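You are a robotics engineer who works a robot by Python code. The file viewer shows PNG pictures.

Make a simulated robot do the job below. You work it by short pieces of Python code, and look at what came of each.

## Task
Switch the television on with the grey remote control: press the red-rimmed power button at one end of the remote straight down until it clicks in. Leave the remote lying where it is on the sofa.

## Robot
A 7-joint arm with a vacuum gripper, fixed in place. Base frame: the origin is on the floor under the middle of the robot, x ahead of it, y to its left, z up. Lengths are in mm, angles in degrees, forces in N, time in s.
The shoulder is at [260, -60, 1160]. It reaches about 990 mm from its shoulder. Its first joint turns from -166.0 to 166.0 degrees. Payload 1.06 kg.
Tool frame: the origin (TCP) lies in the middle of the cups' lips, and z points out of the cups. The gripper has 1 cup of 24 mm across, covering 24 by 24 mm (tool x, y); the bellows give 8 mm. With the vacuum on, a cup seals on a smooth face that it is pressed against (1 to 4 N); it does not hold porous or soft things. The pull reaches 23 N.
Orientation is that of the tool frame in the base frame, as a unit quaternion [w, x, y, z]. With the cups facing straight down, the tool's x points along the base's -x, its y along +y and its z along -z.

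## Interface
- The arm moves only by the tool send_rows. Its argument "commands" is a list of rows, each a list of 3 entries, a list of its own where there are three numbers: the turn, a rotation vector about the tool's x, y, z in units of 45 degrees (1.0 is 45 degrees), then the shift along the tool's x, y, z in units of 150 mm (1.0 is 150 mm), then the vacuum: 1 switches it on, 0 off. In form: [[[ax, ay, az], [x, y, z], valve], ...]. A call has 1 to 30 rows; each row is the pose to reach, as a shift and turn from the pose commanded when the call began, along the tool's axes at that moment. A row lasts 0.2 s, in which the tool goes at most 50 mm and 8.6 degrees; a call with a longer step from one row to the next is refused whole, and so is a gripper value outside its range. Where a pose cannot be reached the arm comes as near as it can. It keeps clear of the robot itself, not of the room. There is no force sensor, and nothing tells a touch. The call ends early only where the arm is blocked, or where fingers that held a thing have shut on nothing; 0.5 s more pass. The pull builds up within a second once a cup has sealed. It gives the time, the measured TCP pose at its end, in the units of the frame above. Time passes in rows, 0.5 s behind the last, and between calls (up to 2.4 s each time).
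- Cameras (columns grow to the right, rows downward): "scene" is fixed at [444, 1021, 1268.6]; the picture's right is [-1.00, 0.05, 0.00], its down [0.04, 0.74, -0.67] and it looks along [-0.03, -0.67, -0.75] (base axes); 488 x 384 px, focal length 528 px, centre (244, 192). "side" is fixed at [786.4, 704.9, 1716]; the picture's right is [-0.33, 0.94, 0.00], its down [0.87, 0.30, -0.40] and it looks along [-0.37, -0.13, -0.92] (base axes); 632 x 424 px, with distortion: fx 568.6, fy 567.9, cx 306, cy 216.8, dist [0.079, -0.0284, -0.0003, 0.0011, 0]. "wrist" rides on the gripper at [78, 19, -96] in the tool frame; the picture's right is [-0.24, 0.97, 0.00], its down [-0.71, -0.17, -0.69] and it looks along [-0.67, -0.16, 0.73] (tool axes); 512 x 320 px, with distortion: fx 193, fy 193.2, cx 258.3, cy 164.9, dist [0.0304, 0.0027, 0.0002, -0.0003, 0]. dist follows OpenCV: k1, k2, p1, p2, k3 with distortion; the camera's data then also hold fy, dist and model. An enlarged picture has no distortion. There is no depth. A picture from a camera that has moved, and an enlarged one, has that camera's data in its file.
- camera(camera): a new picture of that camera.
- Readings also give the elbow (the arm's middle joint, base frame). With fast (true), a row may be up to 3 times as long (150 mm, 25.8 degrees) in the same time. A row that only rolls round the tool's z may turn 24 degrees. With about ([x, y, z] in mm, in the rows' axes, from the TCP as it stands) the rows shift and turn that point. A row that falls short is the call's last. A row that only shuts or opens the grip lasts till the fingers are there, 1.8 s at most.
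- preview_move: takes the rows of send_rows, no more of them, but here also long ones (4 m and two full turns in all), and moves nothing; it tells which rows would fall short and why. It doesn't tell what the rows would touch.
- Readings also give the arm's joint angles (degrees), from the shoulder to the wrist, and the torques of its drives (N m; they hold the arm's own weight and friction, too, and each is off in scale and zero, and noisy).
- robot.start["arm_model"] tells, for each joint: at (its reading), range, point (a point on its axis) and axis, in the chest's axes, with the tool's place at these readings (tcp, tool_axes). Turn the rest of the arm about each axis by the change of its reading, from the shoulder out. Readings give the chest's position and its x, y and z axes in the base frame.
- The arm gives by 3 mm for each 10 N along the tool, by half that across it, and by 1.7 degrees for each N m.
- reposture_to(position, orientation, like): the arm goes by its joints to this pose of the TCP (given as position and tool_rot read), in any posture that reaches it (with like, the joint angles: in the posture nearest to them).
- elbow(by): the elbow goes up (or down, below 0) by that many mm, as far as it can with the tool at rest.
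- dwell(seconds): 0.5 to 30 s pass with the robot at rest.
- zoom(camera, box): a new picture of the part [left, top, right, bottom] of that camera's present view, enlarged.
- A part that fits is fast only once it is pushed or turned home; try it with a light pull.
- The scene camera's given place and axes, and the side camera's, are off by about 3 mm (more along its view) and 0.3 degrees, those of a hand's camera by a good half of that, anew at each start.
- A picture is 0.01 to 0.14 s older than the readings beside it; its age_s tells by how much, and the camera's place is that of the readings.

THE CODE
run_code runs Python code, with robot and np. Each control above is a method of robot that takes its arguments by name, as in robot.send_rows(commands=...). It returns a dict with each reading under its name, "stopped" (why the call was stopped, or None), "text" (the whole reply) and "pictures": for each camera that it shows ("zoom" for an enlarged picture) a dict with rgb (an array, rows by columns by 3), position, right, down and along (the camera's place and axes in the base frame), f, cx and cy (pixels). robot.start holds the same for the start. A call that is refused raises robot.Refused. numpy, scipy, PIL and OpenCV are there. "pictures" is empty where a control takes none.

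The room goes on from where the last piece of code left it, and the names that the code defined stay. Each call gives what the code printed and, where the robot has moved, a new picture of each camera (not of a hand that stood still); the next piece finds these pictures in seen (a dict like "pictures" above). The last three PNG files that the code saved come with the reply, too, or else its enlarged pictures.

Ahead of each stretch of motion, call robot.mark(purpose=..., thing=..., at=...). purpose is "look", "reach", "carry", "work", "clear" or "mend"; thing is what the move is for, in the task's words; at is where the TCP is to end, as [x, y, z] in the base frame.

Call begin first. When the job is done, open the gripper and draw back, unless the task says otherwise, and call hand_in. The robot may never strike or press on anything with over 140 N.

Request:
begin()

```text
The code runs in /workdir/runs/start0.
t: 0.0
position: [337.3, 421.7, 887.7]
tool_rot: [0.0, 0.0, 1.0, 0.0]
joint angles: [-87.9, 45.8, 1.3, 115.3, -2.7, 19.0, 91.4]
joint torques: [-0.11, -23.41, 0.81, -4.36, -0.19, -0.12, -0.01]
elbow: [270.3, 264.0, 1421.4]
chest position: [260.9, 1.7, 1159.3]
chest axes: [[1.0, -0.0002, -0.0008], [0.0002, 1.0, -0.0008], [0.0008, 0.0008, 1.0]]
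at 0 s; pictures: scene, wrist, side
```

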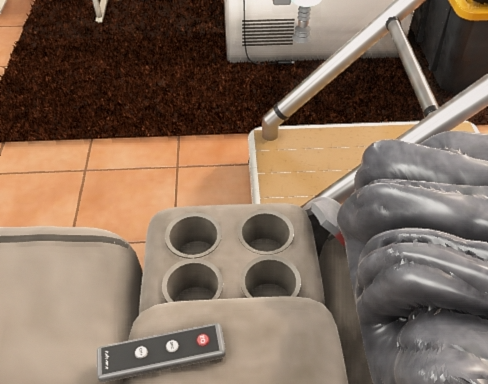

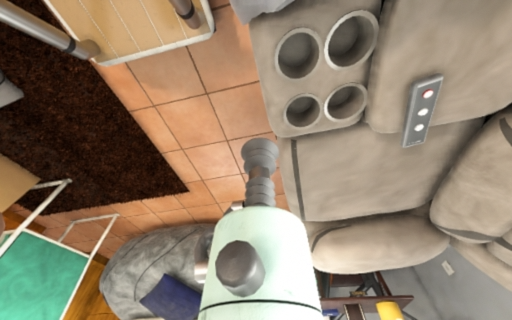

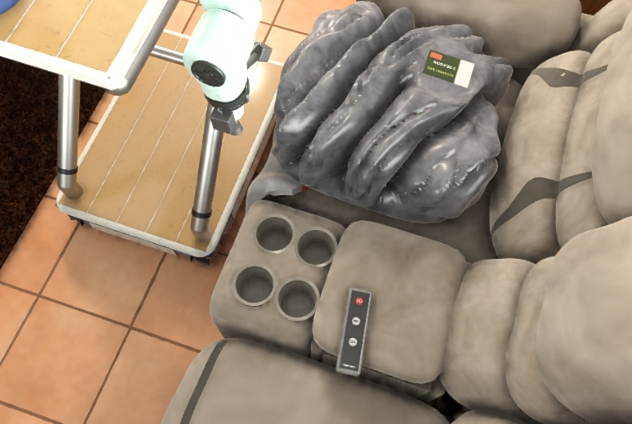

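```python
print(robot.start.keys())
print(robot.start['arm_model'])
for k,p in robot.start['pictures'].items():
    print(k,{a:b for a,b in p.items() if a!='rgb'})
z1=robot.zoom(camera='scene',box=[85,300,245,384])
z2=robot.zoom(camera='side',box=[305,275,405,385])
z3=robot.zoom(camera='wrist',box=[380,60,470,160])
for z in (z1,z2,z3):
    p=z['pictures']['zoom']; print(p['rgb'].shape,{a:b for a,b in p.items() if a!='rgb'})
```

```text
dict_keys(['stopped', 'text', 't', 'position', 'tool_rot', 'joint angles', 'joint torques', 'elbow', 'chest position', 'chest axes', 'pictures', 'arm_model'])
{'at': [-87.95, 45.75, 1.3, 115.28, -2.7, 18.97, 91.41], 'range': [[-164.0, 164.0], [-84.0, 118.0], [-147.0, 147.0], [2.0, 147.0], [-164.0, 164.0], [-115.0, 115.0], [-172.0, 172.0]], 'point': [[-0.8, -60.8, -149.5], [-0.9, -61.0, 0.5], [2.2, 27.8, 87.1], [9.6, 262.4, 260.9], [9.6, 338.0, 162.9], [75.7, 421.0, -72.8], [75.7, 421.1, -142.8]], 'axis': [[0.0008, 0.0008, -1.0], [-0.9994, 0.0358, -0.0007], [0.0251, 0.7153, 0.6984], [-0.9997, 0.02, 0.0155], [-0.0081, 0.3262, -0.9453], [-0.9997, -0.0246, 0.0001], [-0.0001, 0.0013, -1.0]], 'slides': [False, False, False, False, False, False, False], 'tcp': [75.7, 421.2, -270.8], 'tool_axes': [[-1.0, -0.0001, 0.0001], [-0.0001, 1.0, 0.0013], [-0.0001, 0.0013, -1.0]]}
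scene {'position': array([ 444. , 1021. , 1268.6]), 'right': array([-0.9988,  0.0499,  0.    ]), 'down': array([ 0.0372,  0.7449, -0.6662]), 'along': array([-0.0333, -0.6654, -0.7458]), 'f': 527.5, 'cx': 244.0, 'cy': 192.0, 'age_s': 0.113}
wrist {'position': array([259.8, 441.7, 983.4]), 'right': array([ 0.2353,  0.9719, -0.001 ]), 'down': array([ 0.7091, -0.1709,  0.684 ]), 'along': array([ 0.6647, -0.1617, -0.7295]), 'f': 193.0, 'cx': 258.3, 'cy': 164.9, 'fy': 193.2, 'dist': array([ 0.0304,  0.0027,  0.0002, -0.0003,  0.    ]), 'model': 'radial', 'age_s': 0.043}
side {'position': array([ 786.4,  704.9, 1716. ]), 'right': array([-0.3285,  0.9445,  0.    ]), 'down': array([ 0.8669,  0.3015, -0.3969]), 'along': array([-0.3749, -0.1304, -0.9179]), 'f': 568.6, 'cx': 306.0, 'cy': 216.8, 'fy': 567.9, 'dist': array([ 0.079 , -0.0284, -0.0003,  0.0011,  0.    ]), 'model': 'radial', 'age_s': 0.1}
(384, 488, 3) {'position': array([ 444. , 1021. , 1268.6]), 'right': array([-0.9988,  0.0499,  0.    ]), 'down': array([ 0.0372,  0.7449, -0.6662]), 'along': array([-0.0333, -0.6654, -0.7458]), 'f': 1608.9, 'cx': 484.9, 'cy': -201.6, 'age_s': 0.113}
(421, 632, 3) {'position': array([ 786.4,  704.9, 1716. ]), 'right': array([-0.3285,  0.9445,  0.    ]), 'down': array([ 0.8669,  0.3015, -0.3969]), 'along': array([-0.3749, -0.1304, -0.9179]), 'f': 2192.9, 'cx': 127.7, 'cy': -223.9, 'age_s': 0.1}
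(320, 512, 3) {'position': array([259.8, 441.7, 983.4]), 'right': array([ 0.2353,  0.9719, -0.001 ]), 'down': array([ 0.7091, -0.1709,  0.684 ]), 'along': array([ 0.6647, -0.1617, -0.7295]), 'f': 630.8, 'cx': -272.7, 'cy': 335.5, 'age_s': 0.043}
at 0 s; pictures: 002_zoom.png, 003_zoom.png, 004_zoom.png
```

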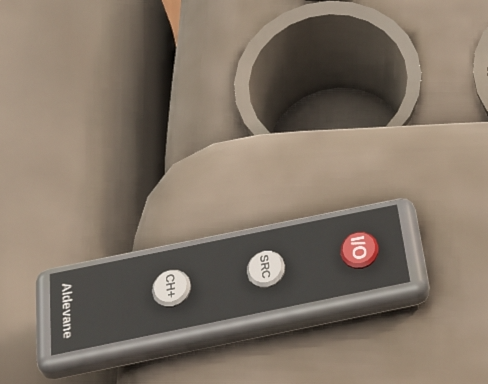

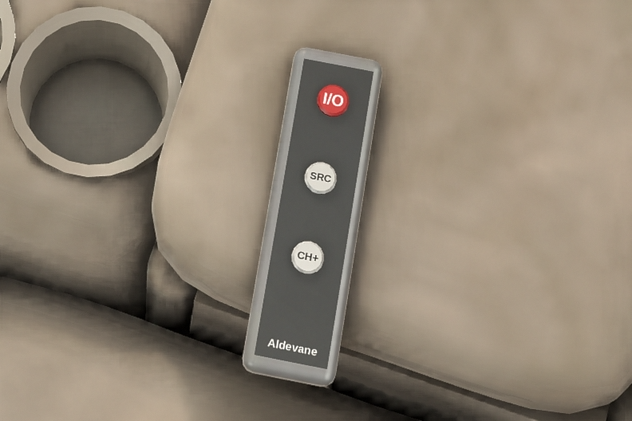

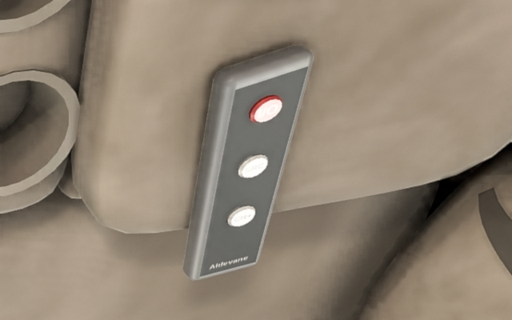

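```python
def ray(p,u,v):
    d=p['along']+p['right']*(u-p['cx'])/p['f']+p['down']*(v-p['cy'])/p.get('fy',p['f'])
    return np.array(p['position']),d/np.linalg.norm(d)
def tri(rs):
    A=np.zeros((3,3));b=np.zeros(3)
    for o,d in rs:
        M=np.eye(3)-np.outer(d,d);A+=M;b+=M@o
    x=np.linalg.solve(A,b)
    return x,[round(float(np.linalg.norm(np.cross(x-o,d))),2) for o,d in rs]
def proj(p,x):
    r=np.array(x)-p['position'];z=r@p['along']
    return np.array([p['cx']+p['f']*(r@p['right'])/z,p['cy']+p.get('fy',p['f'])*(r@p['down'])/z])
P=[z['pictures']['zoom'] for z in (z1,z2,z3)]
pts={'pow':[(359,247),(333,100),(266,109)],'src':[(266,266),(320,177),(253,166)],'ch':[(171,286),(307.5,257),(242,216)]}
for k,v in pts.items():
    rs=[ray(p,*uv) for p,uv in zip(P,v)]
    print(k,tri(rs),tri(rs[:2])[0],tri(rs[1:])[0],tri([rs[0],rs[2]])[0])
y1=robot.zoom(camera='scene',box=[160,308,241,372])
y2=robot.zoom(camera='side',box=[308,267,413,337])
y3=robot.zoom(camera='wrist',box=[385,68,470,121])
```

```text
pow (array([480.12681429, 706.14409041, 632.06635463]), [1.67, 2.4, 1.43]) [480.73572938 708.16393726 638.35329784] [479.25914533 706.40518197 631.44302768] [481.25777647 705.24328214 630.71975788]
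src (array([519.38063607, 711.74074629, 630.0625968 ]), [1.72, 2.29, 1.37]) [519.72160451 713.61284402 636.08418667] [518.45592355 711.89188922 629.54504999] [520.64243081 710.96409165 628.65694174]
ch (array([559.01612849, 717.74787497, 628.02448741]), [1.81, 2.27, 1.39]) [559.11559392 719.57095475 634.10834703] [558.04154114 717.86354938 627.47981869] [560.42454027 717.00828278 626.54963756]
at 0 s; pictures: 005_zoom.png, 006_zoom.png, 007_zoom.png
```

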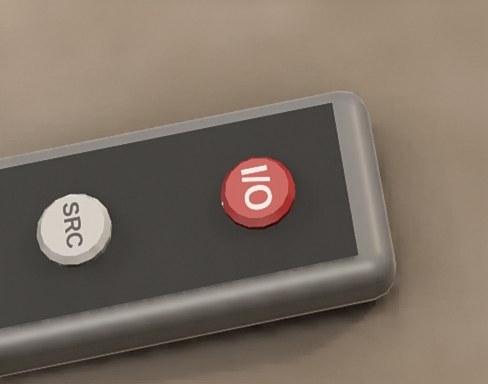

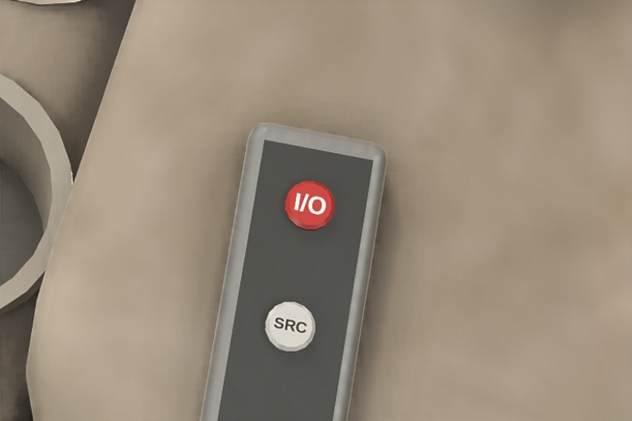

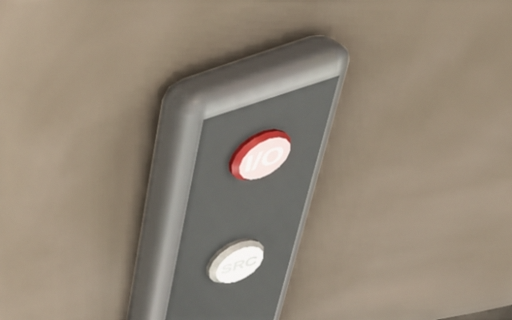

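```python
cor={'c1':[(397,205),(304,58),(235,90)],'c2':[(410,281),(374,71),(309,66)],'c3':[(50,355),(324,369),(256,262)],'c4':[(50,274),(254,355),(200,276)]}
C=[]
for k,v in cor.items():
    rs=[ray(p,*uv) for p,uv in zip(P,v)]
    x,e=tri(rs);C.append(x);print(k,x,e,tri(rs[:2])[0])
C=np.array(C);u,s,vt=np.linalg.svd(C-C.mean(0));print(vt,s)
w1=robot.zoom(camera='wrist',box=[200,125,330,215])
w2=robot.zoom(camera='side',box=[170,20,300,150])
w3=robot.zoom(camera='side',box=[280,200,520,424])
```

```text
c1 [463.96321995 686.21148679 631.1018017 ] [1.43, 2.32, 1.46] [464.28046823 688.02044719 635.76902034]
c2 [458.93096834 721.64914242 631.24886055] [1.49, 2.54, 1.59] [459.39306149 723.52288211 636.97078114]
c3 [607.11868835 742.37062016 623.04041388] [1.86, 1.92, 1.05] [606.95354698 743.58889015 627.64075217]
c4 [611.72467753 707.48311129 623.08187237] [1.83, 2.03, 1.3] [611.57671182 709.18576584 628.78817203]
[[ 0.98858807  0.14055154 -0.05421154]
 [ 0.14066288 -0.99005596 -0.00177547]
 [ 0.05392201  0.00587034  0.99852789]] [1.49677101e+02 3.54922021e+01 8.42453468e-02]
at 0 s; pictures: 008_zoom.png, 009_zoom.png, 010_zoom.png
```

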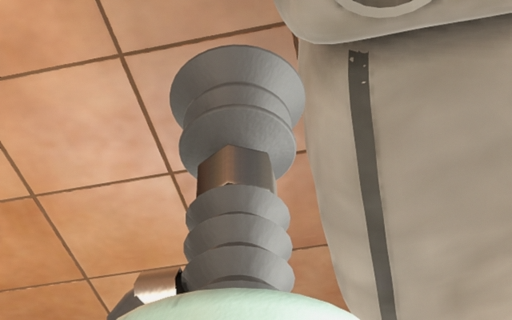

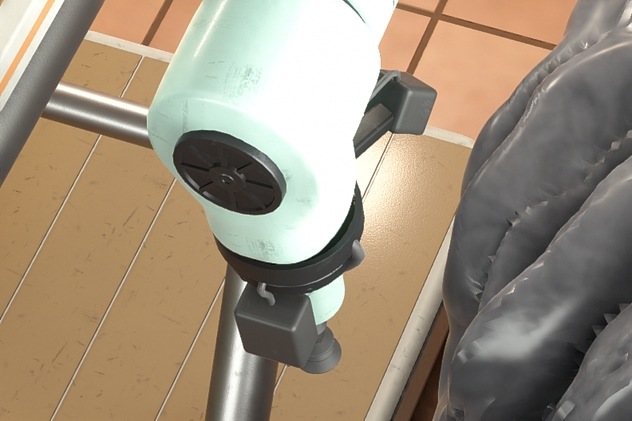

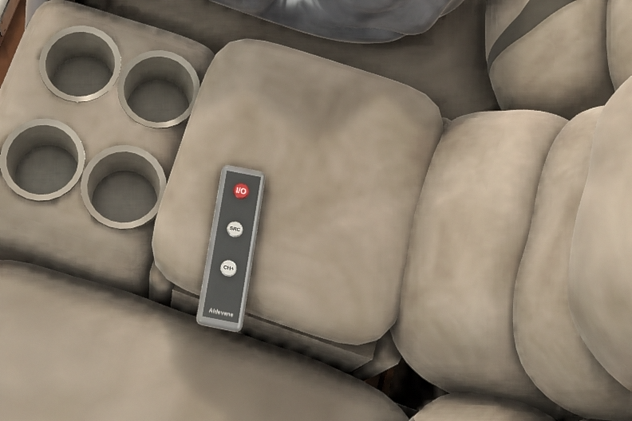

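```python
from scipy.spatial.transform import Rotation as R
def q2R(q): return R.from_quat([q[1],q[2],q[3],q[0]])
cur_p=np.array(robot.start['position']);cur_R=q2R(robot.start['tool_rot'])
def row(p,Rt,p0=None,R0=None,v=0):
    p0=cur_p if p0 is None else p0; R0=cur_R if R0 is None else R0
    return [list(map(float,(R0.inv()*Rt).as_rotvec(degrees=True)/45)),list(map(float,R0.inv().apply(np.array(p)-p0)/150)),v]
r=robot.preview_move(commands=[row([480,706,700],cur_R),row([480,706,622],cur_R)])
print(r['text'])
am=robot.start['arm_model']
chest=np.array(robot.start['chest position']);CA=np.array(robot.start['chest axes']).T
def fk(q):
    Rm=np.eye(3);t=np.zeros(3);pts=[]
    for i in range(7):
        a=np.array(am['axis'][i]);a=a/np.linalg.norm(a);p=np.array(am['point'][i])
        pts.append(CA@(Rm@p+t)+chest)
        Ri=R.from_rotvec(a*np.radians(q[i]-am['at'][i])).as_matrix()
        t=t+Rm@(p-Ri@p);Rm=Rm@Ri
    return CA@(Rm@np.array(am['tcp'])+t)+chest,CA@Rm@np.array(am['tool_axes']).T,np.array(pts)
from scipy.optimize import minimize
rng=np.random.default_rng(0)
for tgt in ([480,706,625],):
  for i in range(10):
    q0=np.array([-75,100,0,15,0,30,90])+rng.normal(size=7)*np.array([5,5,60,3,60,20,0])
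    res=minimize(lambda q:100*fk(q)[1][2,2],q0,constraints=[{'type':'eq','fun':lambda q:(fk(q)[0]-tgt)/10}],bounds=am['range'],method='SLSQP',options={'maxiter':300})
    print(res.success,np.round(res.x,1),np.degrees(np.arccos(-res.fun/100)).round(1),fk(res.x)[1][:,2].round(3))
```

```text
would fall short: row 1, 2 (row 1: the arm is stretched; short by 50.0 mm and 0.0 degrees; no clear posture reaches the last pose from here)
True [-68.4 114.3  66.4  21.8 -90.   36.   89.8] 24.5 [ 0.115  0.399 -0.91 ]
True [-79.6 114.3 -66.4  21.8 -90.  -36.   90. ] 24.5 [ 0.114  0.398 -0.91 ]
True [-68.4 114.3  66.4  21.8 -90.   36.   89.4] 24.5 [ 0.115  0.399 -0.91 ]
True [-68.4 114.3  66.4  21.8 -90.   36.   89.8] 24.5 [ 0.115  0.399 -0.91 ]
True [-68.4 114.3  66.4  21.8 -89.9  36.   89.6] 24.5 [ 0.115  0.399 -0.91 ]
True [-68.4 114.3  66.4  21.8 -90.   36.   88.4] 24.5 [ 0.115  0.399 -0.91 ]
True [-68.4 114.3  66.4  21.8 -90.   36.   89.1] 24.5 [ 0.115  0.399 -0.91 ]
True [-68.4 114.3  66.4  21.8 -90.   36.   87.2] 24.5 [ 0.115  0.399 -0.91 ]
True [-68.4 114.3  66.4  21.8 -89.9  36.   89.7] 24.5 [ 0.115  0.399 -0.91 ]
True [-68.4 114.3  66.4  21.8 -90.   36.   88.4] 24.5 [ 0.115  0.399 -0.91 ]
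at 0 s; pictures: scene, wrist, side
```

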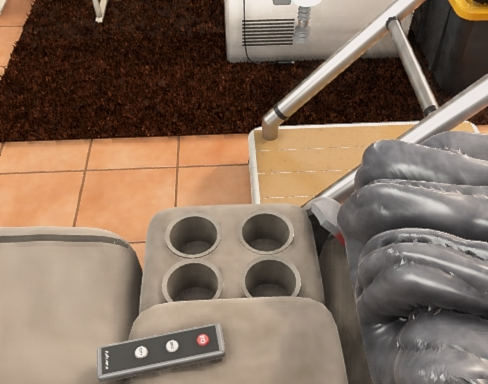

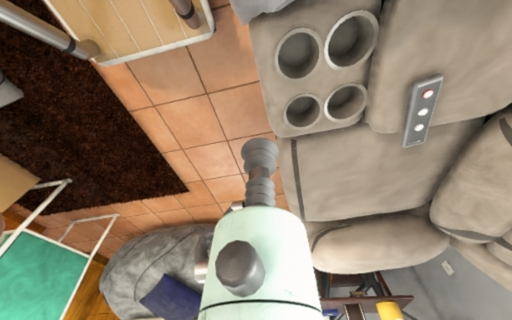

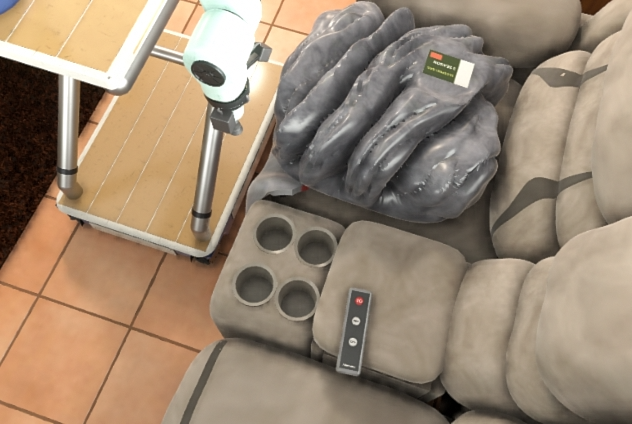

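```python
B=np.array([480.1,706.3,632.5])
R0=q2R(robot.start['tool_rot'])
def pose(lean,az=74,roll=0):
    o=np.array([np.cos(np.radians(az)),np.sin(np.radians(az)),0]);ax=np.cross([0,0,-1],o)
    Rt=R.from_rotvec(ax*np.radians(lean))*R0*R.from_euler('z',roll,degrees=True)
    low=-o*np.cos(np.radians(lean))-np.array([0,0,1])*np.sin(np.radians(lean))
    return Rt,low
for lean in (28,30,32,34,36,38,40):
    Rt,low=pose(lean);T=B-12*low;zt=Rt.apply([0,0,1])
    r=robot.preview_move(commands=[row(T+[0,0,40],Rt),row(T,Rt),row(T+8*zt+[0,0,-4],Rt),row(T+8*zt+[0,0,-10],Rt)])
    print(lean,T.round(1),r['text'])
print(r.keys())
```

```text
28 [483.  716.5 638.1] would fall short: row 2, 3, 4 (row 2: the arm would meet the robot's body; short by 5.0 mm and 0.0 degrees; no clear posture reaches the last pose from here)
30 [483.  716.3 638.5] would fall short: row 3, 4 (row 3: the arm is stretched; short by 10.0 mm and 0.0 degrees; no clear posture reaches the last pose from here)
32 [482.9 716.1 638.9] would fall short: row 3, 4 (row 3: the arm would meet the robot's body; short by 7.0 mm and 0.0 degrees; no clear posture reaches the last pose from here)
34 [482.8 715.9 639.2] every row is in reach
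36 [482.8 715.6 639.6] every row is in reach
38 [482.7 715.4 639.9] every row is in reach
40 [482.6 715.1 640.2] every row is in reach
dict_keys(['stopped', 'text', 'every row is in reach', 'pictures'])
at 0 s; pictures: scene, wrist, side
```

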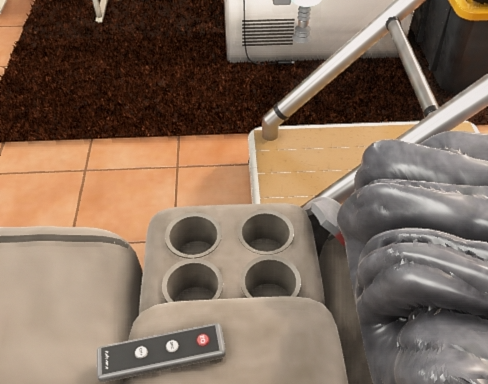

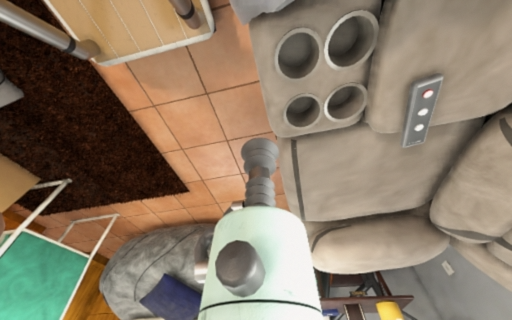

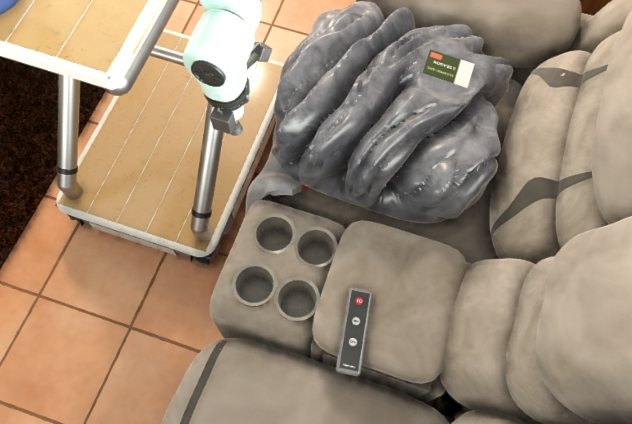

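```python
LEAN=35
Rt,low=pose(LEAN);zt=Rt.apply([0,0,1])
T0=B-12*low
goal=T0+[0,0,30]
rv=(R0.inv()*Rt).as_rotvec()
N=14;rows=[];ctrl=goal+np.array([-25,-55,110]);ps=[cur_p]
for i in range(1,N+1):
    t=i/N;s=t*t*(3-2*t)
    p=(1-s)**2*cur_p+2*s*(1-s)*ctrl+s*s*goal;ps.append(p)
    rows.append(row(p,R0*R.from_rotvec(rv*(1-(1-s)**1.5))))
st=np.linalg.norm(np.diff(ps,axis=0),axis=1);print(st.round(1))
pv=robot.preview_move(commands=rows);print(pv['text'])
if 'every row is in reach' in pv['text'] and st.max()<50:
    robot.mark(purpose='reach',thing='power button of the grey remote control',at=[float(x) for x in goal])
    r1=robot.send_rows(commands=rows);print(r1['text']);cur_p=goal.copy();cur_R=Rt
    print(goal,Rt.as_quat())
```

```text
[ 8.4 23.  34.1 41.5 45.3 45.9 43.9 40.  34.9 29.1 23.1 16.9 10.5  3.7]
every row is in reach
t: 3.8
position: [481.0, 718.3, 669.0]
tool_rot: [0.081, 0.002, 0.955, 0.287]
joint angles: [-80.6, 97.8, -3.0, 39.9, -11.5, 7.9, 93.0]
joint torques: [0.71, -31.82, -1.02, -7.61, -0.37, -0.36, -0.01]
elbow: [330.8, 340.2, 1065.1]
joints allow a turn about the tool's z of: [100.0, -260.0]
chest position: [261.0, 2.1, 1159.3]
chest axes: [[1.0, 0.0, -0.0008], [0.0, 1.0, -0.0012], [0.0008, 0.0012, 1.0]]
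[482.80946684 715.7490338  669.38291724] [0.         0.95371695 0.28905697 0.08288575]
at 4 s; pictures: scene, wrist, side
```

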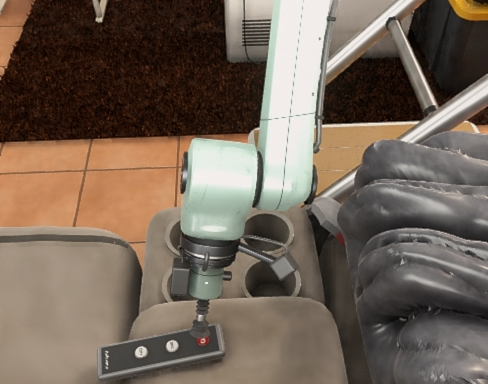

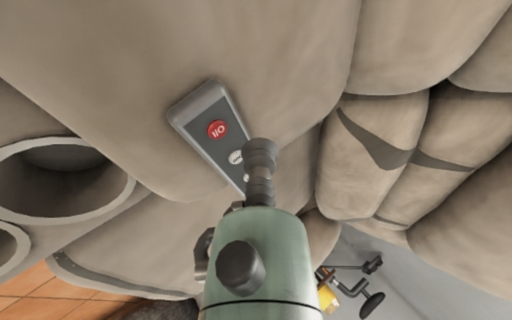

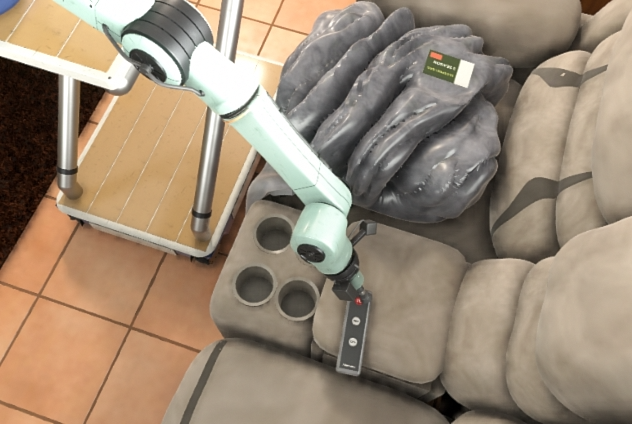

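```python
a1=robot.zoom(camera='scene',box=[160,300,241,364])
a2=robot.zoom(camera='side',box=[308,262,413,332])
a3=robot.zoom(camera='wrist',box=[190,108,296,174])
A=[a['pictures']['zoom'] for a in (a1,a2,a3)]
for p in A: print({a:b for a,b in p.items() if a!='rgb'}, proj(p,B), proj(p,r1['position']))
print(a3['text'])
```

```text
{'position': array([ 444. , 1021. , 1268.6]), 'right': array([-0.9988,  0.0499,  0.    ]), 'down': array([ 0.0372,  0.7449, -0.6662]), 'along': array([-0.0333, -0.6654, -0.7458]), 'f': 3165.1, 'cx': 505.0, 'cy': -648.0, 'age_s': 0.051} [264.99764216 236.2062276 ] [250.46684602 209.31410292]
{'position': array([ 786.4,  704.9, 1716. ]), 'right': array([-0.3285,  0.9445,  0.    ]), 'down': array([ 0.8669,  0.3015, -0.3969]), 'along': array([-0.3749, -0.1304, -0.9179]), 'f': 3428.8, 'cx': -11.3, 'cy': -272.0, 'age_s': 0.105} [303.82812717 237.84598515] [349.46615259 222.44206925]
{'position': array([389.9, 685.9, 746.6]), 'right': array([0.1905, 0.8002, 0.5688]), 'down': array([ 0.599 , -0.5537,  0.5784]), 'along': array([ 0.7778,  0.2305, -0.5847]), 'f': 935.8, 'cx': 329.5, 'cy': 275.4, 'age_s': 0.015} [121.99389298 121.6447096 ] [323.01022017 212.95089548]
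4.85 times; it has an f, cx and cy of its own
at 4 s; pictures: 024_zoom.png, 025_zoom.png, 026_zoom.png
```

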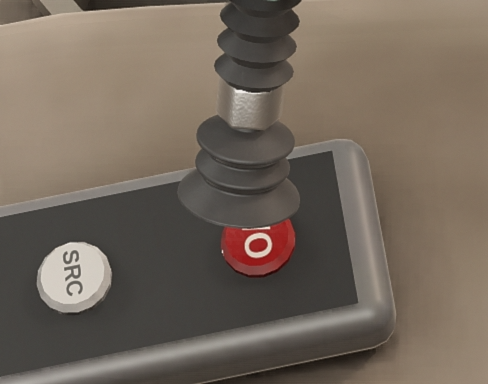

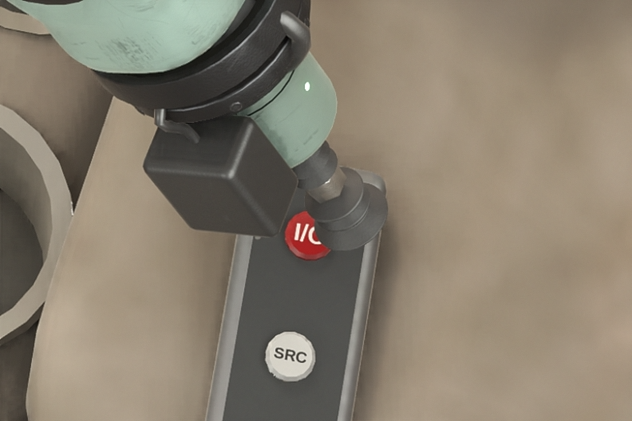

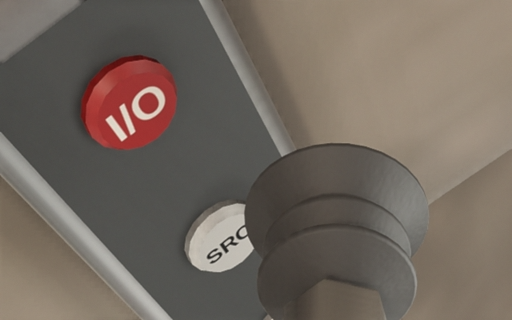

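```python
import cv2
from PIL import Image
from scipy.optimize import least_squares
from scipy.ndimage import map_coordinates
Rm=q2R(r1['tool_rot']);Tm=np.array(r1['position'])
th=np.radians(np.arange(0,360,1.))
def rim(T,Rr,rad=12): return T+Rr.apply(np.c_[rad*np.cos(th),rad*np.sin(th),0*th])
def projs(p,X):
    r=X-p['position'];z=r@p['along']
    return np.c_[p['cx']+p['f']*(r@p['right'])/z,p['cy']+p['f']*(r@p['down'])/z]
edge=[[(177,194),(300,201),(240,227),(200,218),(280,220)],
      [(388,210),(348,251),(377,238),(325,245),(378,188)],
      [(244,213),(429,217),(337,143),(275,163),(400,165),(421,248),(253,247)]]
offs=[];ims=[]
for p,e in zip(A,edge):
    e=np.array(e,float)
    def f(x):
        uv=projs(p,rim(Tm+x[0]*p['right']+x[1]*p['down'],Rm,x[2]))
        return [cv2.pointPolygonTest(uv.astype(np.float32),(float(a),float(b)),True) for a,b in e]+[(x[2]-12)*3]
    s=least_squares(f,[0.1,0.1,12],diff_step=1e-2);print(s.x.round(2),np.round(s.fun,1))
    o=s.x[0]*p['right']+s.x[1]*p['down'];offs.append(o)
    im=p['rgb'].copy();cv2.polylines(im,[(projs(p,rim(Tm+o,Rm,s.x[2]))*16).astype(np.int32)],True,(0,255,0),1,cv2.LINE_AA,4);ims.append(im)
bt=[(256,236.5),(310,234),(134,111)]
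rs=[ray(p,*uv) for p,uv in zip(A,bt)]
print('raw',tri(rs))
rc=[(o-of,d) for (o,d),of in zip(rs,offs)]
print('rel',tri(rc),tri(rc[:2])[0],tri(rc[1:])[0],tri([rc[0],rc[2]])[0])
print('wrist two',tri([rs[2],ray(y3['pictures']['zoom'],265,158)]))
for i,im in enumerate(ims):
    cv2.drawMarker(im,tuple(int(x) for x in bt[i]),(0,255,255),cv2.MARKER_CROSS,10);Image.fromarray(im).resize((im.shape[1]*2,im.shape[0]*2),Image.LANCZOS).save(f'fit{i}.png')
```

```text
[-2.53 -2.98 12.53] [-0.2 -1.  -0.2 -0.8  1.1  1.6]
[ 1.07 -1.45 12.21] [ 1.   0.2 -1.  -0.1 -0.8  0.6]
[ 1.8   1.05 12.25] [ 0.1  0.6 -1.6  0.1  1.2 -1.2  0.2  0.7]
raw (array([479.8061357 , 707.84042147, 634.21008122]), [2.18, 1.07, 1.39])
rel (array([479.43625719, 707.77790438, 629.67244073]), [0.41, 0.62, 0.26]) [479.32734063 707.46437869 628.84647789] [479.23249036 707.57806608 630.12597198] [479.64925154 708.0778013  629.51214069]
wrist two (array([484.1614458 , 709.82706091, 626.86994578]), [0.13, 0.13])
at 4 s; pictures: fit0.png, fit1.png, fit2.png
```

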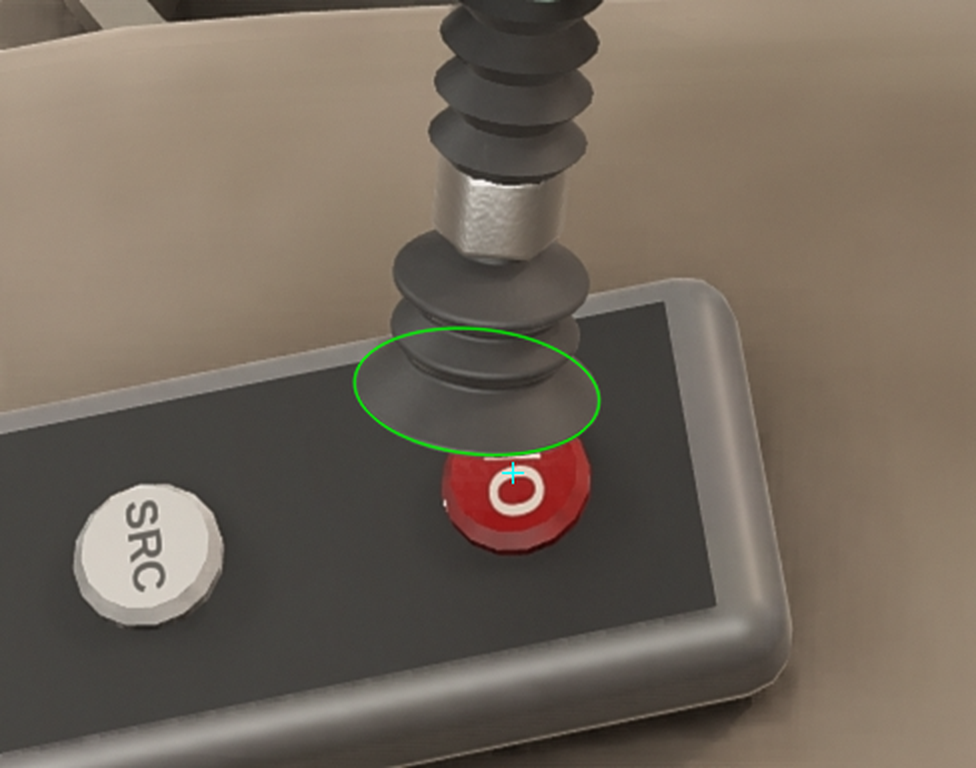

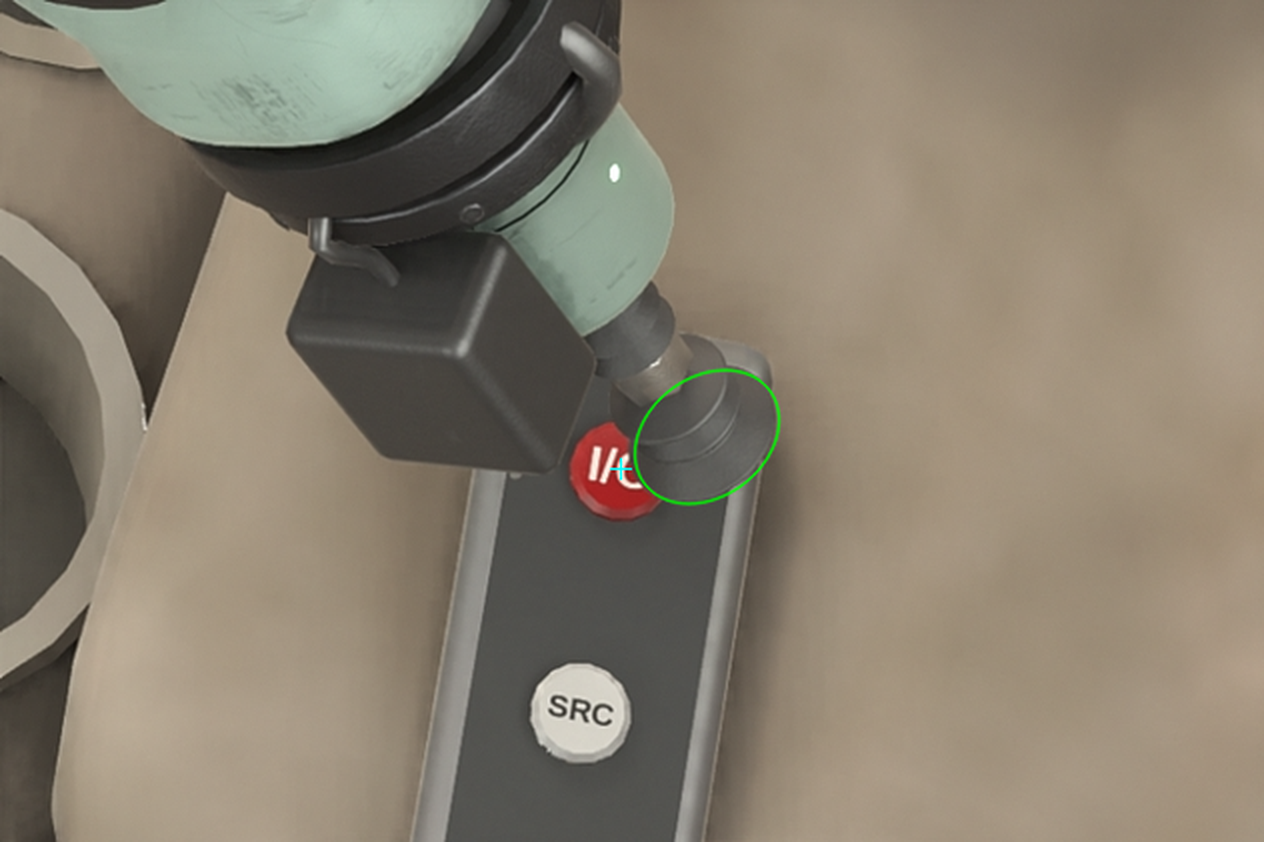

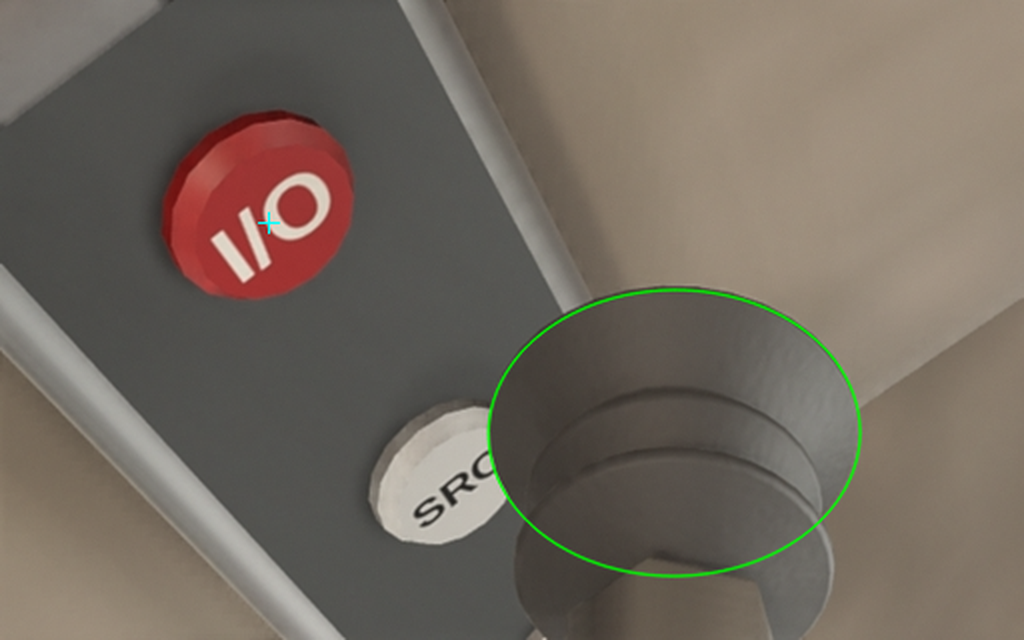

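```python
Brel=tri(rc)[0]
d=Brel-(Tm+12.2*low);print(d)
def go(delta,n,purpose,thing='power button of the grey remote control'):
    global cur_p
    g=cur_p+np.array(delta,float)
    rows=[row(cur_p+np.array(delta)*(lambda t:t*t*(3-2*t))(i/n),cur_R) for i in range(1,n+1)]
    robot.mark(purpose=purpose,thing=thing,at=[float(x) for x in g])
    r=robot.send_rows(commands=rows);cur_p=g;print(r['text']);print('cmd',g.round(1));return r
r2=go(d+[0,0,0.8],5,'reach')
def look():
    return [robot.zoom(camera=c,box=b)['pictures']['zoom'] for c,b in (('scene',[160,300,241,364]),('side',[308,262,413,332]),('wrist',[210,122,296,176]))]
L2=look()
```

```text
[  1.19088182  -0.91557793 -32.32992674]
t: 5.1
position: [482.5, 712.7, 639.0]
tool_rot: [0.08, 0.002, 0.955, 0.287]
joint angles: [-79.9, 103.3, -1.7, 32.7, -13.1, 9.7, 93.3]
joint torques: [-1.39, -32.58, -0.13, -7.43, -0.42, -0.35, 0.09]
elbow: [331.6, 328.9, 1028.0]
joints allow a turn about the tool's z of: [100.0, -240.0]
chest position: [261.0, 2.1, 1159.2]
chest axes: [[1.0, 0.0, -0.0009], [0.0, 1.0, -0.0011], [0.0009, 0.0011, 1.0]]
cmd [484.  714.8 637.9]
at 5 s; pictures: scene, wrist, side, 028_zoom.png, 029_zoom.png, 030_zoom.png
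```

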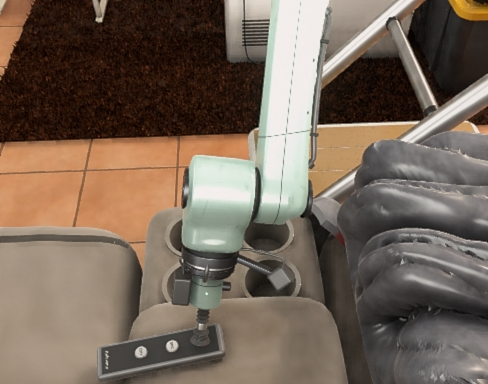

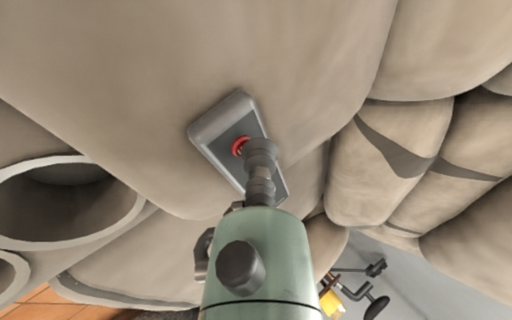

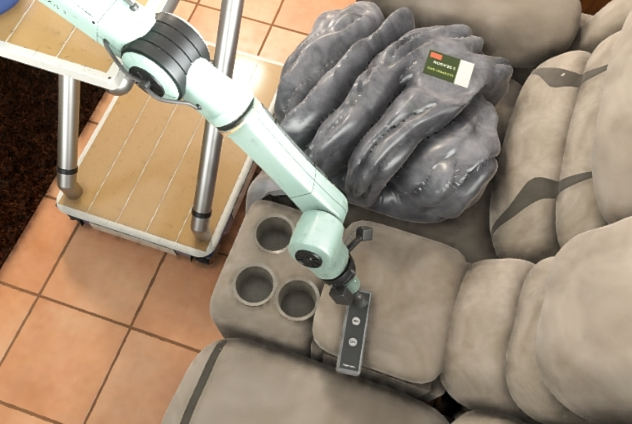

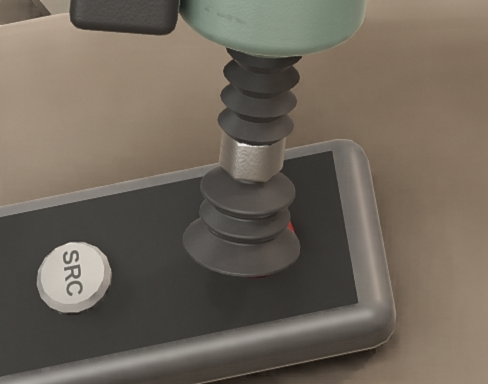

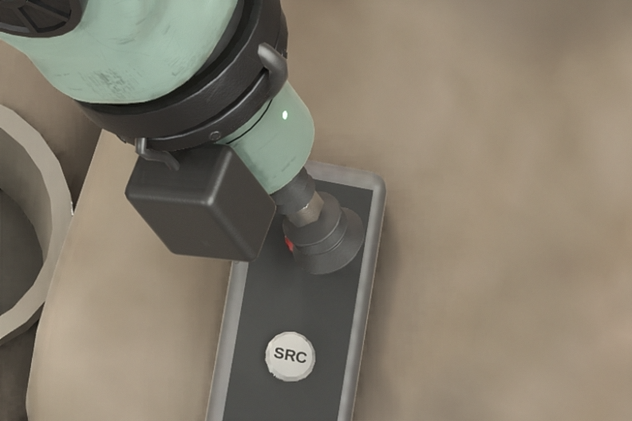

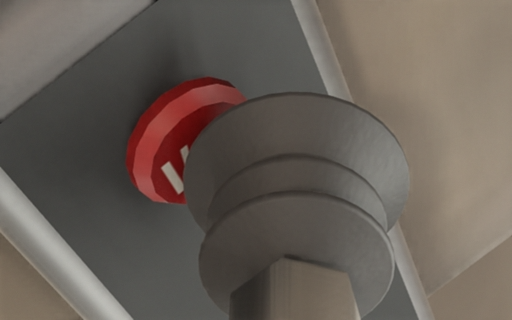

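```python
from scipy.ndimage import gaussian_filter
def shifted(p,o):
    q=dict(p);q['position']=p['position']-o;return q
SC=[shifted(A[0],offs[0]),shifted(A[1],offs[1])]
edge2=[[(182,241),(300,247),(243,276),(205,267),(283,268)],[(364,233),(322,274),(352,262),(300,266),(355,213)]]
def fitT(edges,x0):
    def f(x):
        out=[]
        for p,e in zip(SC,edges):
            uv=projs(p,rim(x0+x,Rm,12.4))
            out+=[cv2.pointPolygonTest(uv.astype(np.float32),(float(a),float(b)),True) for a,b in e]
        return out
    s=least_squares(f,[.3,.3,.3],diff_step=2e-2);return x0+s.x,np.round(s.fun,1)
T2,e=fitT(edge2,np.array([482.2,717.4,637.5]));print(T2,e,'rim-button',T2+12.2*low-Brel)
# wrist camera in the tool frame, corrected
wp=Rm.inv().apply(A[2]['position']-offs[2]-Tm)
def wcam(p,T,Rr):
    q=dict(p);q['position']=T+Rr.apply(wp);return q
w=wcam(L2[2],T2,q2R(r2['tool_rot']))
print(proj(w,Brel),proj(w,T2+12.2*low))
n=np.array([0.054,0.006,0.9985]);Rn=R.align_vectors([n],[[0,0,1]])[0]
for nm,cam in (('o1',w),('o2',shifted(A[2],offs[2]))):
    im=cv2.resize(cam['rgb'],None,fx=2,fy=2,interpolation=cv2.INTER_CUBIC)
    for c,rad,col in ((Brel,7,(0,255,0)),(Brel-1.2*n,8.3,(0,255,255)),(Brel-3*n,8.3,(255,255,0))):
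        cv2.polylines(im,[(projs(cam,rim(c,Rn,rad))*32).astype(np.int32)],True,col,1,cv2.LINE_AA,4)
    Image.fromarray(im).save(nm+'.png')
```

```text
[482.22701349 714.03512898 638.40815412] [-1.2 -0.5 -0.8 -1.2  0.8  1.4  1.7  0.4  0.6 -0.8] rim-button [ 0.03613167 -3.34929309  1.73808086]
[199.47822905 155.6559775 ] [182.572988   181.01449622]
at 5 s; pictures: o1.png, o2.png
```

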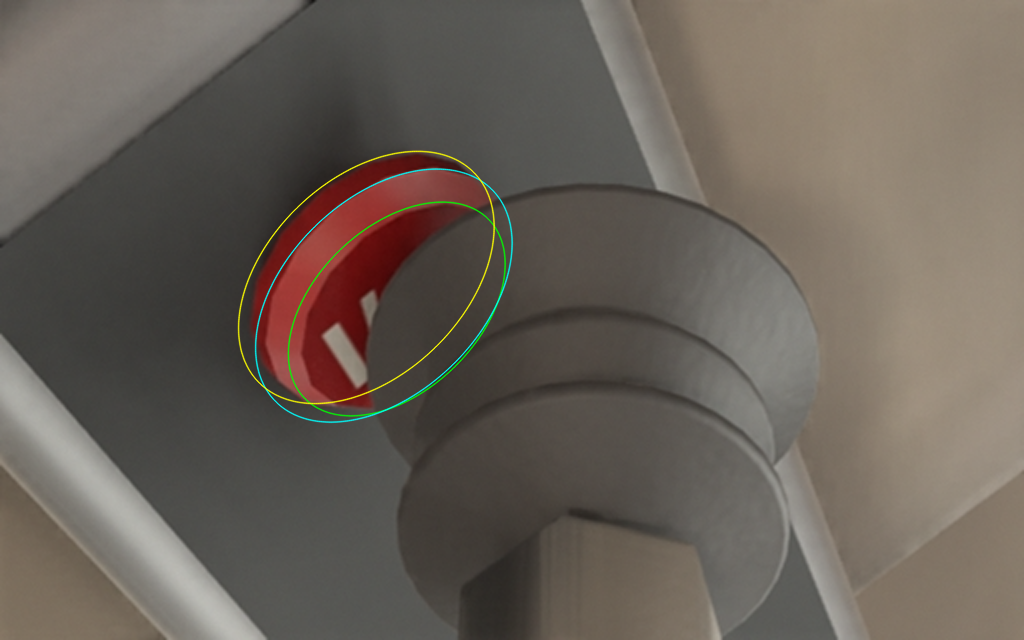

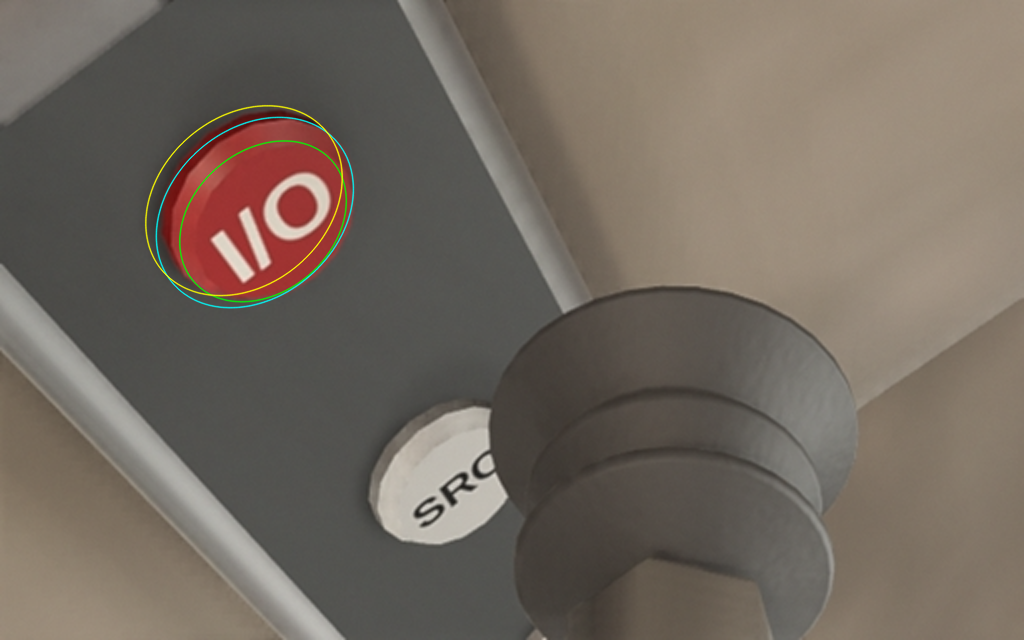

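```python
def path(ds,purpose,thing='power button of the grey remote control'):
    global cur_p
    g=cur_p+np.array(ds[-1],float)
    rows=[row(cur_p+np.array(x,float),cur_R) for x in ds]
    robot.mark(purpose=purpose,thing=thing,at=[float(x) for x in g])
    r=robot.send_rows(commands=rows);cur_p=g;print(r['text']);print('cmd',g.round(1));return r
r3=path([(0.1,1.6,-0.3),(0.2,2.8,-1.3),(0.3,3.1,-3),(0.4,3.3,-4.6),(0.4,3.4,-5.8)],'work')
L3=look()
```

```text
t: 6.4
position: [483.2, 717.2, 632.4]
tool_rot: [0.082, 0.002, 0.955, 0.286]
joint angles: [-78.8, 105.7, 1.9, 28.4, -19.9, 11.8, 96.2]
joint torques: [-0.63, -31.79, -0.01, -7.79, -0.41, -0.26, 0.0]
elbow: [333.9, 321.3, 1008.2]
joints allow a turn about the tool's z of: [60.0, -360.0]
chest position: [261.0, 2.1, 1159.2]
chest axes: [[1.0, 0.0, -0.0009], [0.0, 1.0, -0.0011], [0.0009, 0.0011, 1.0]]
cmd [484.4 718.2 632.1]
at 7 s; pictures: scene, wrist, side, 033_zoom.png, 034_zoom.png, 035_zoom.png
```

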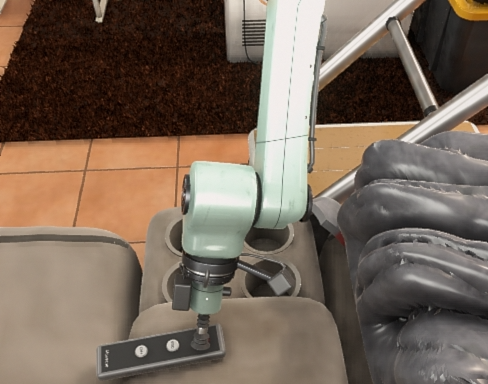

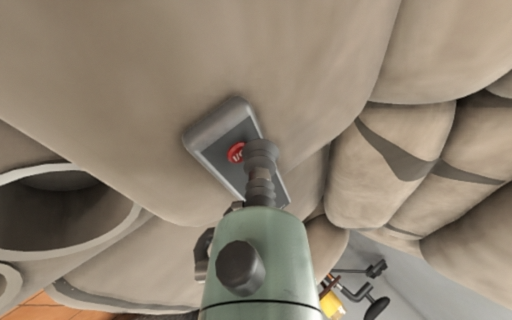

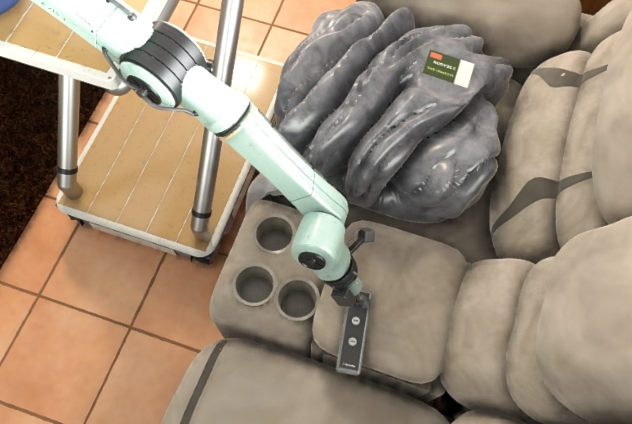

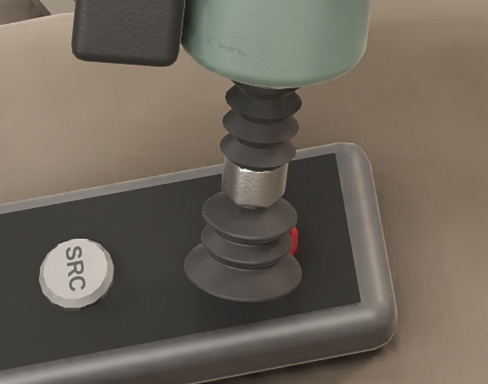

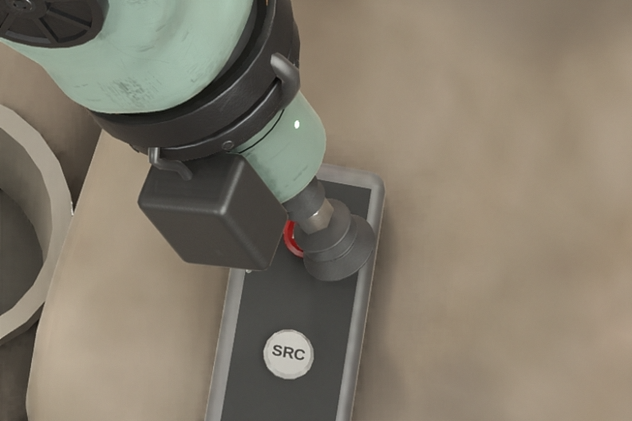

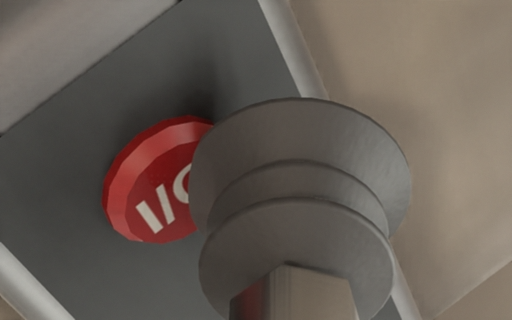

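```python
edge3=[[(184,265),(302,272),(244,300),(206,291),(285,293)],[(375,239),(333,281),(363,269),(311,273),(366,219)]]
T3,e=fitT(edge3,np.array([483,718,632.5]));print(T3,e,'rim-button',T3+12.2*low-Brel)
b1=robot.zoom(camera='scene',box=[85,300,245,384])['pictures']['zoom']
b2=robot.zoom(camera='side',box=[305,275,405,385])['pictures']['zoom']
b3=robot.zoom(camera='wrist',box=[215,132,273,168])['pictures']['zoom']
b4=robot.zoom(camera='wrist',box=[160,85,340,215])['pictures']['zoom']
Image.fromarray(np.hstack([P[0]['rgb'],b1['rgb']])).resize((1464,576)).save('c1.png')
Image.fromarray(np.hstack([L2[2]['rgb'][40:260,80:300],L3[2]['rgb'][70:290,60:280]])).resize((1540,770),Image.LANCZOS).save('c2.png')
Image.fromarray(np.hstack([b3['rgb'],b4['rgb']])).resize((1536,480),Image.LANCZOS).save('c3.png')
```

```text
[482.04861212 717.95460637 635.05874089] [-0.9 -0.7 -0.1 -0.9  0.3  1.2  0.8 -0.4  0.  -1. ] rim-button [-0.14226969  0.5701843  -1.61133237]
at 7 s; pictures: c1.png, c2.png, c3.png
```

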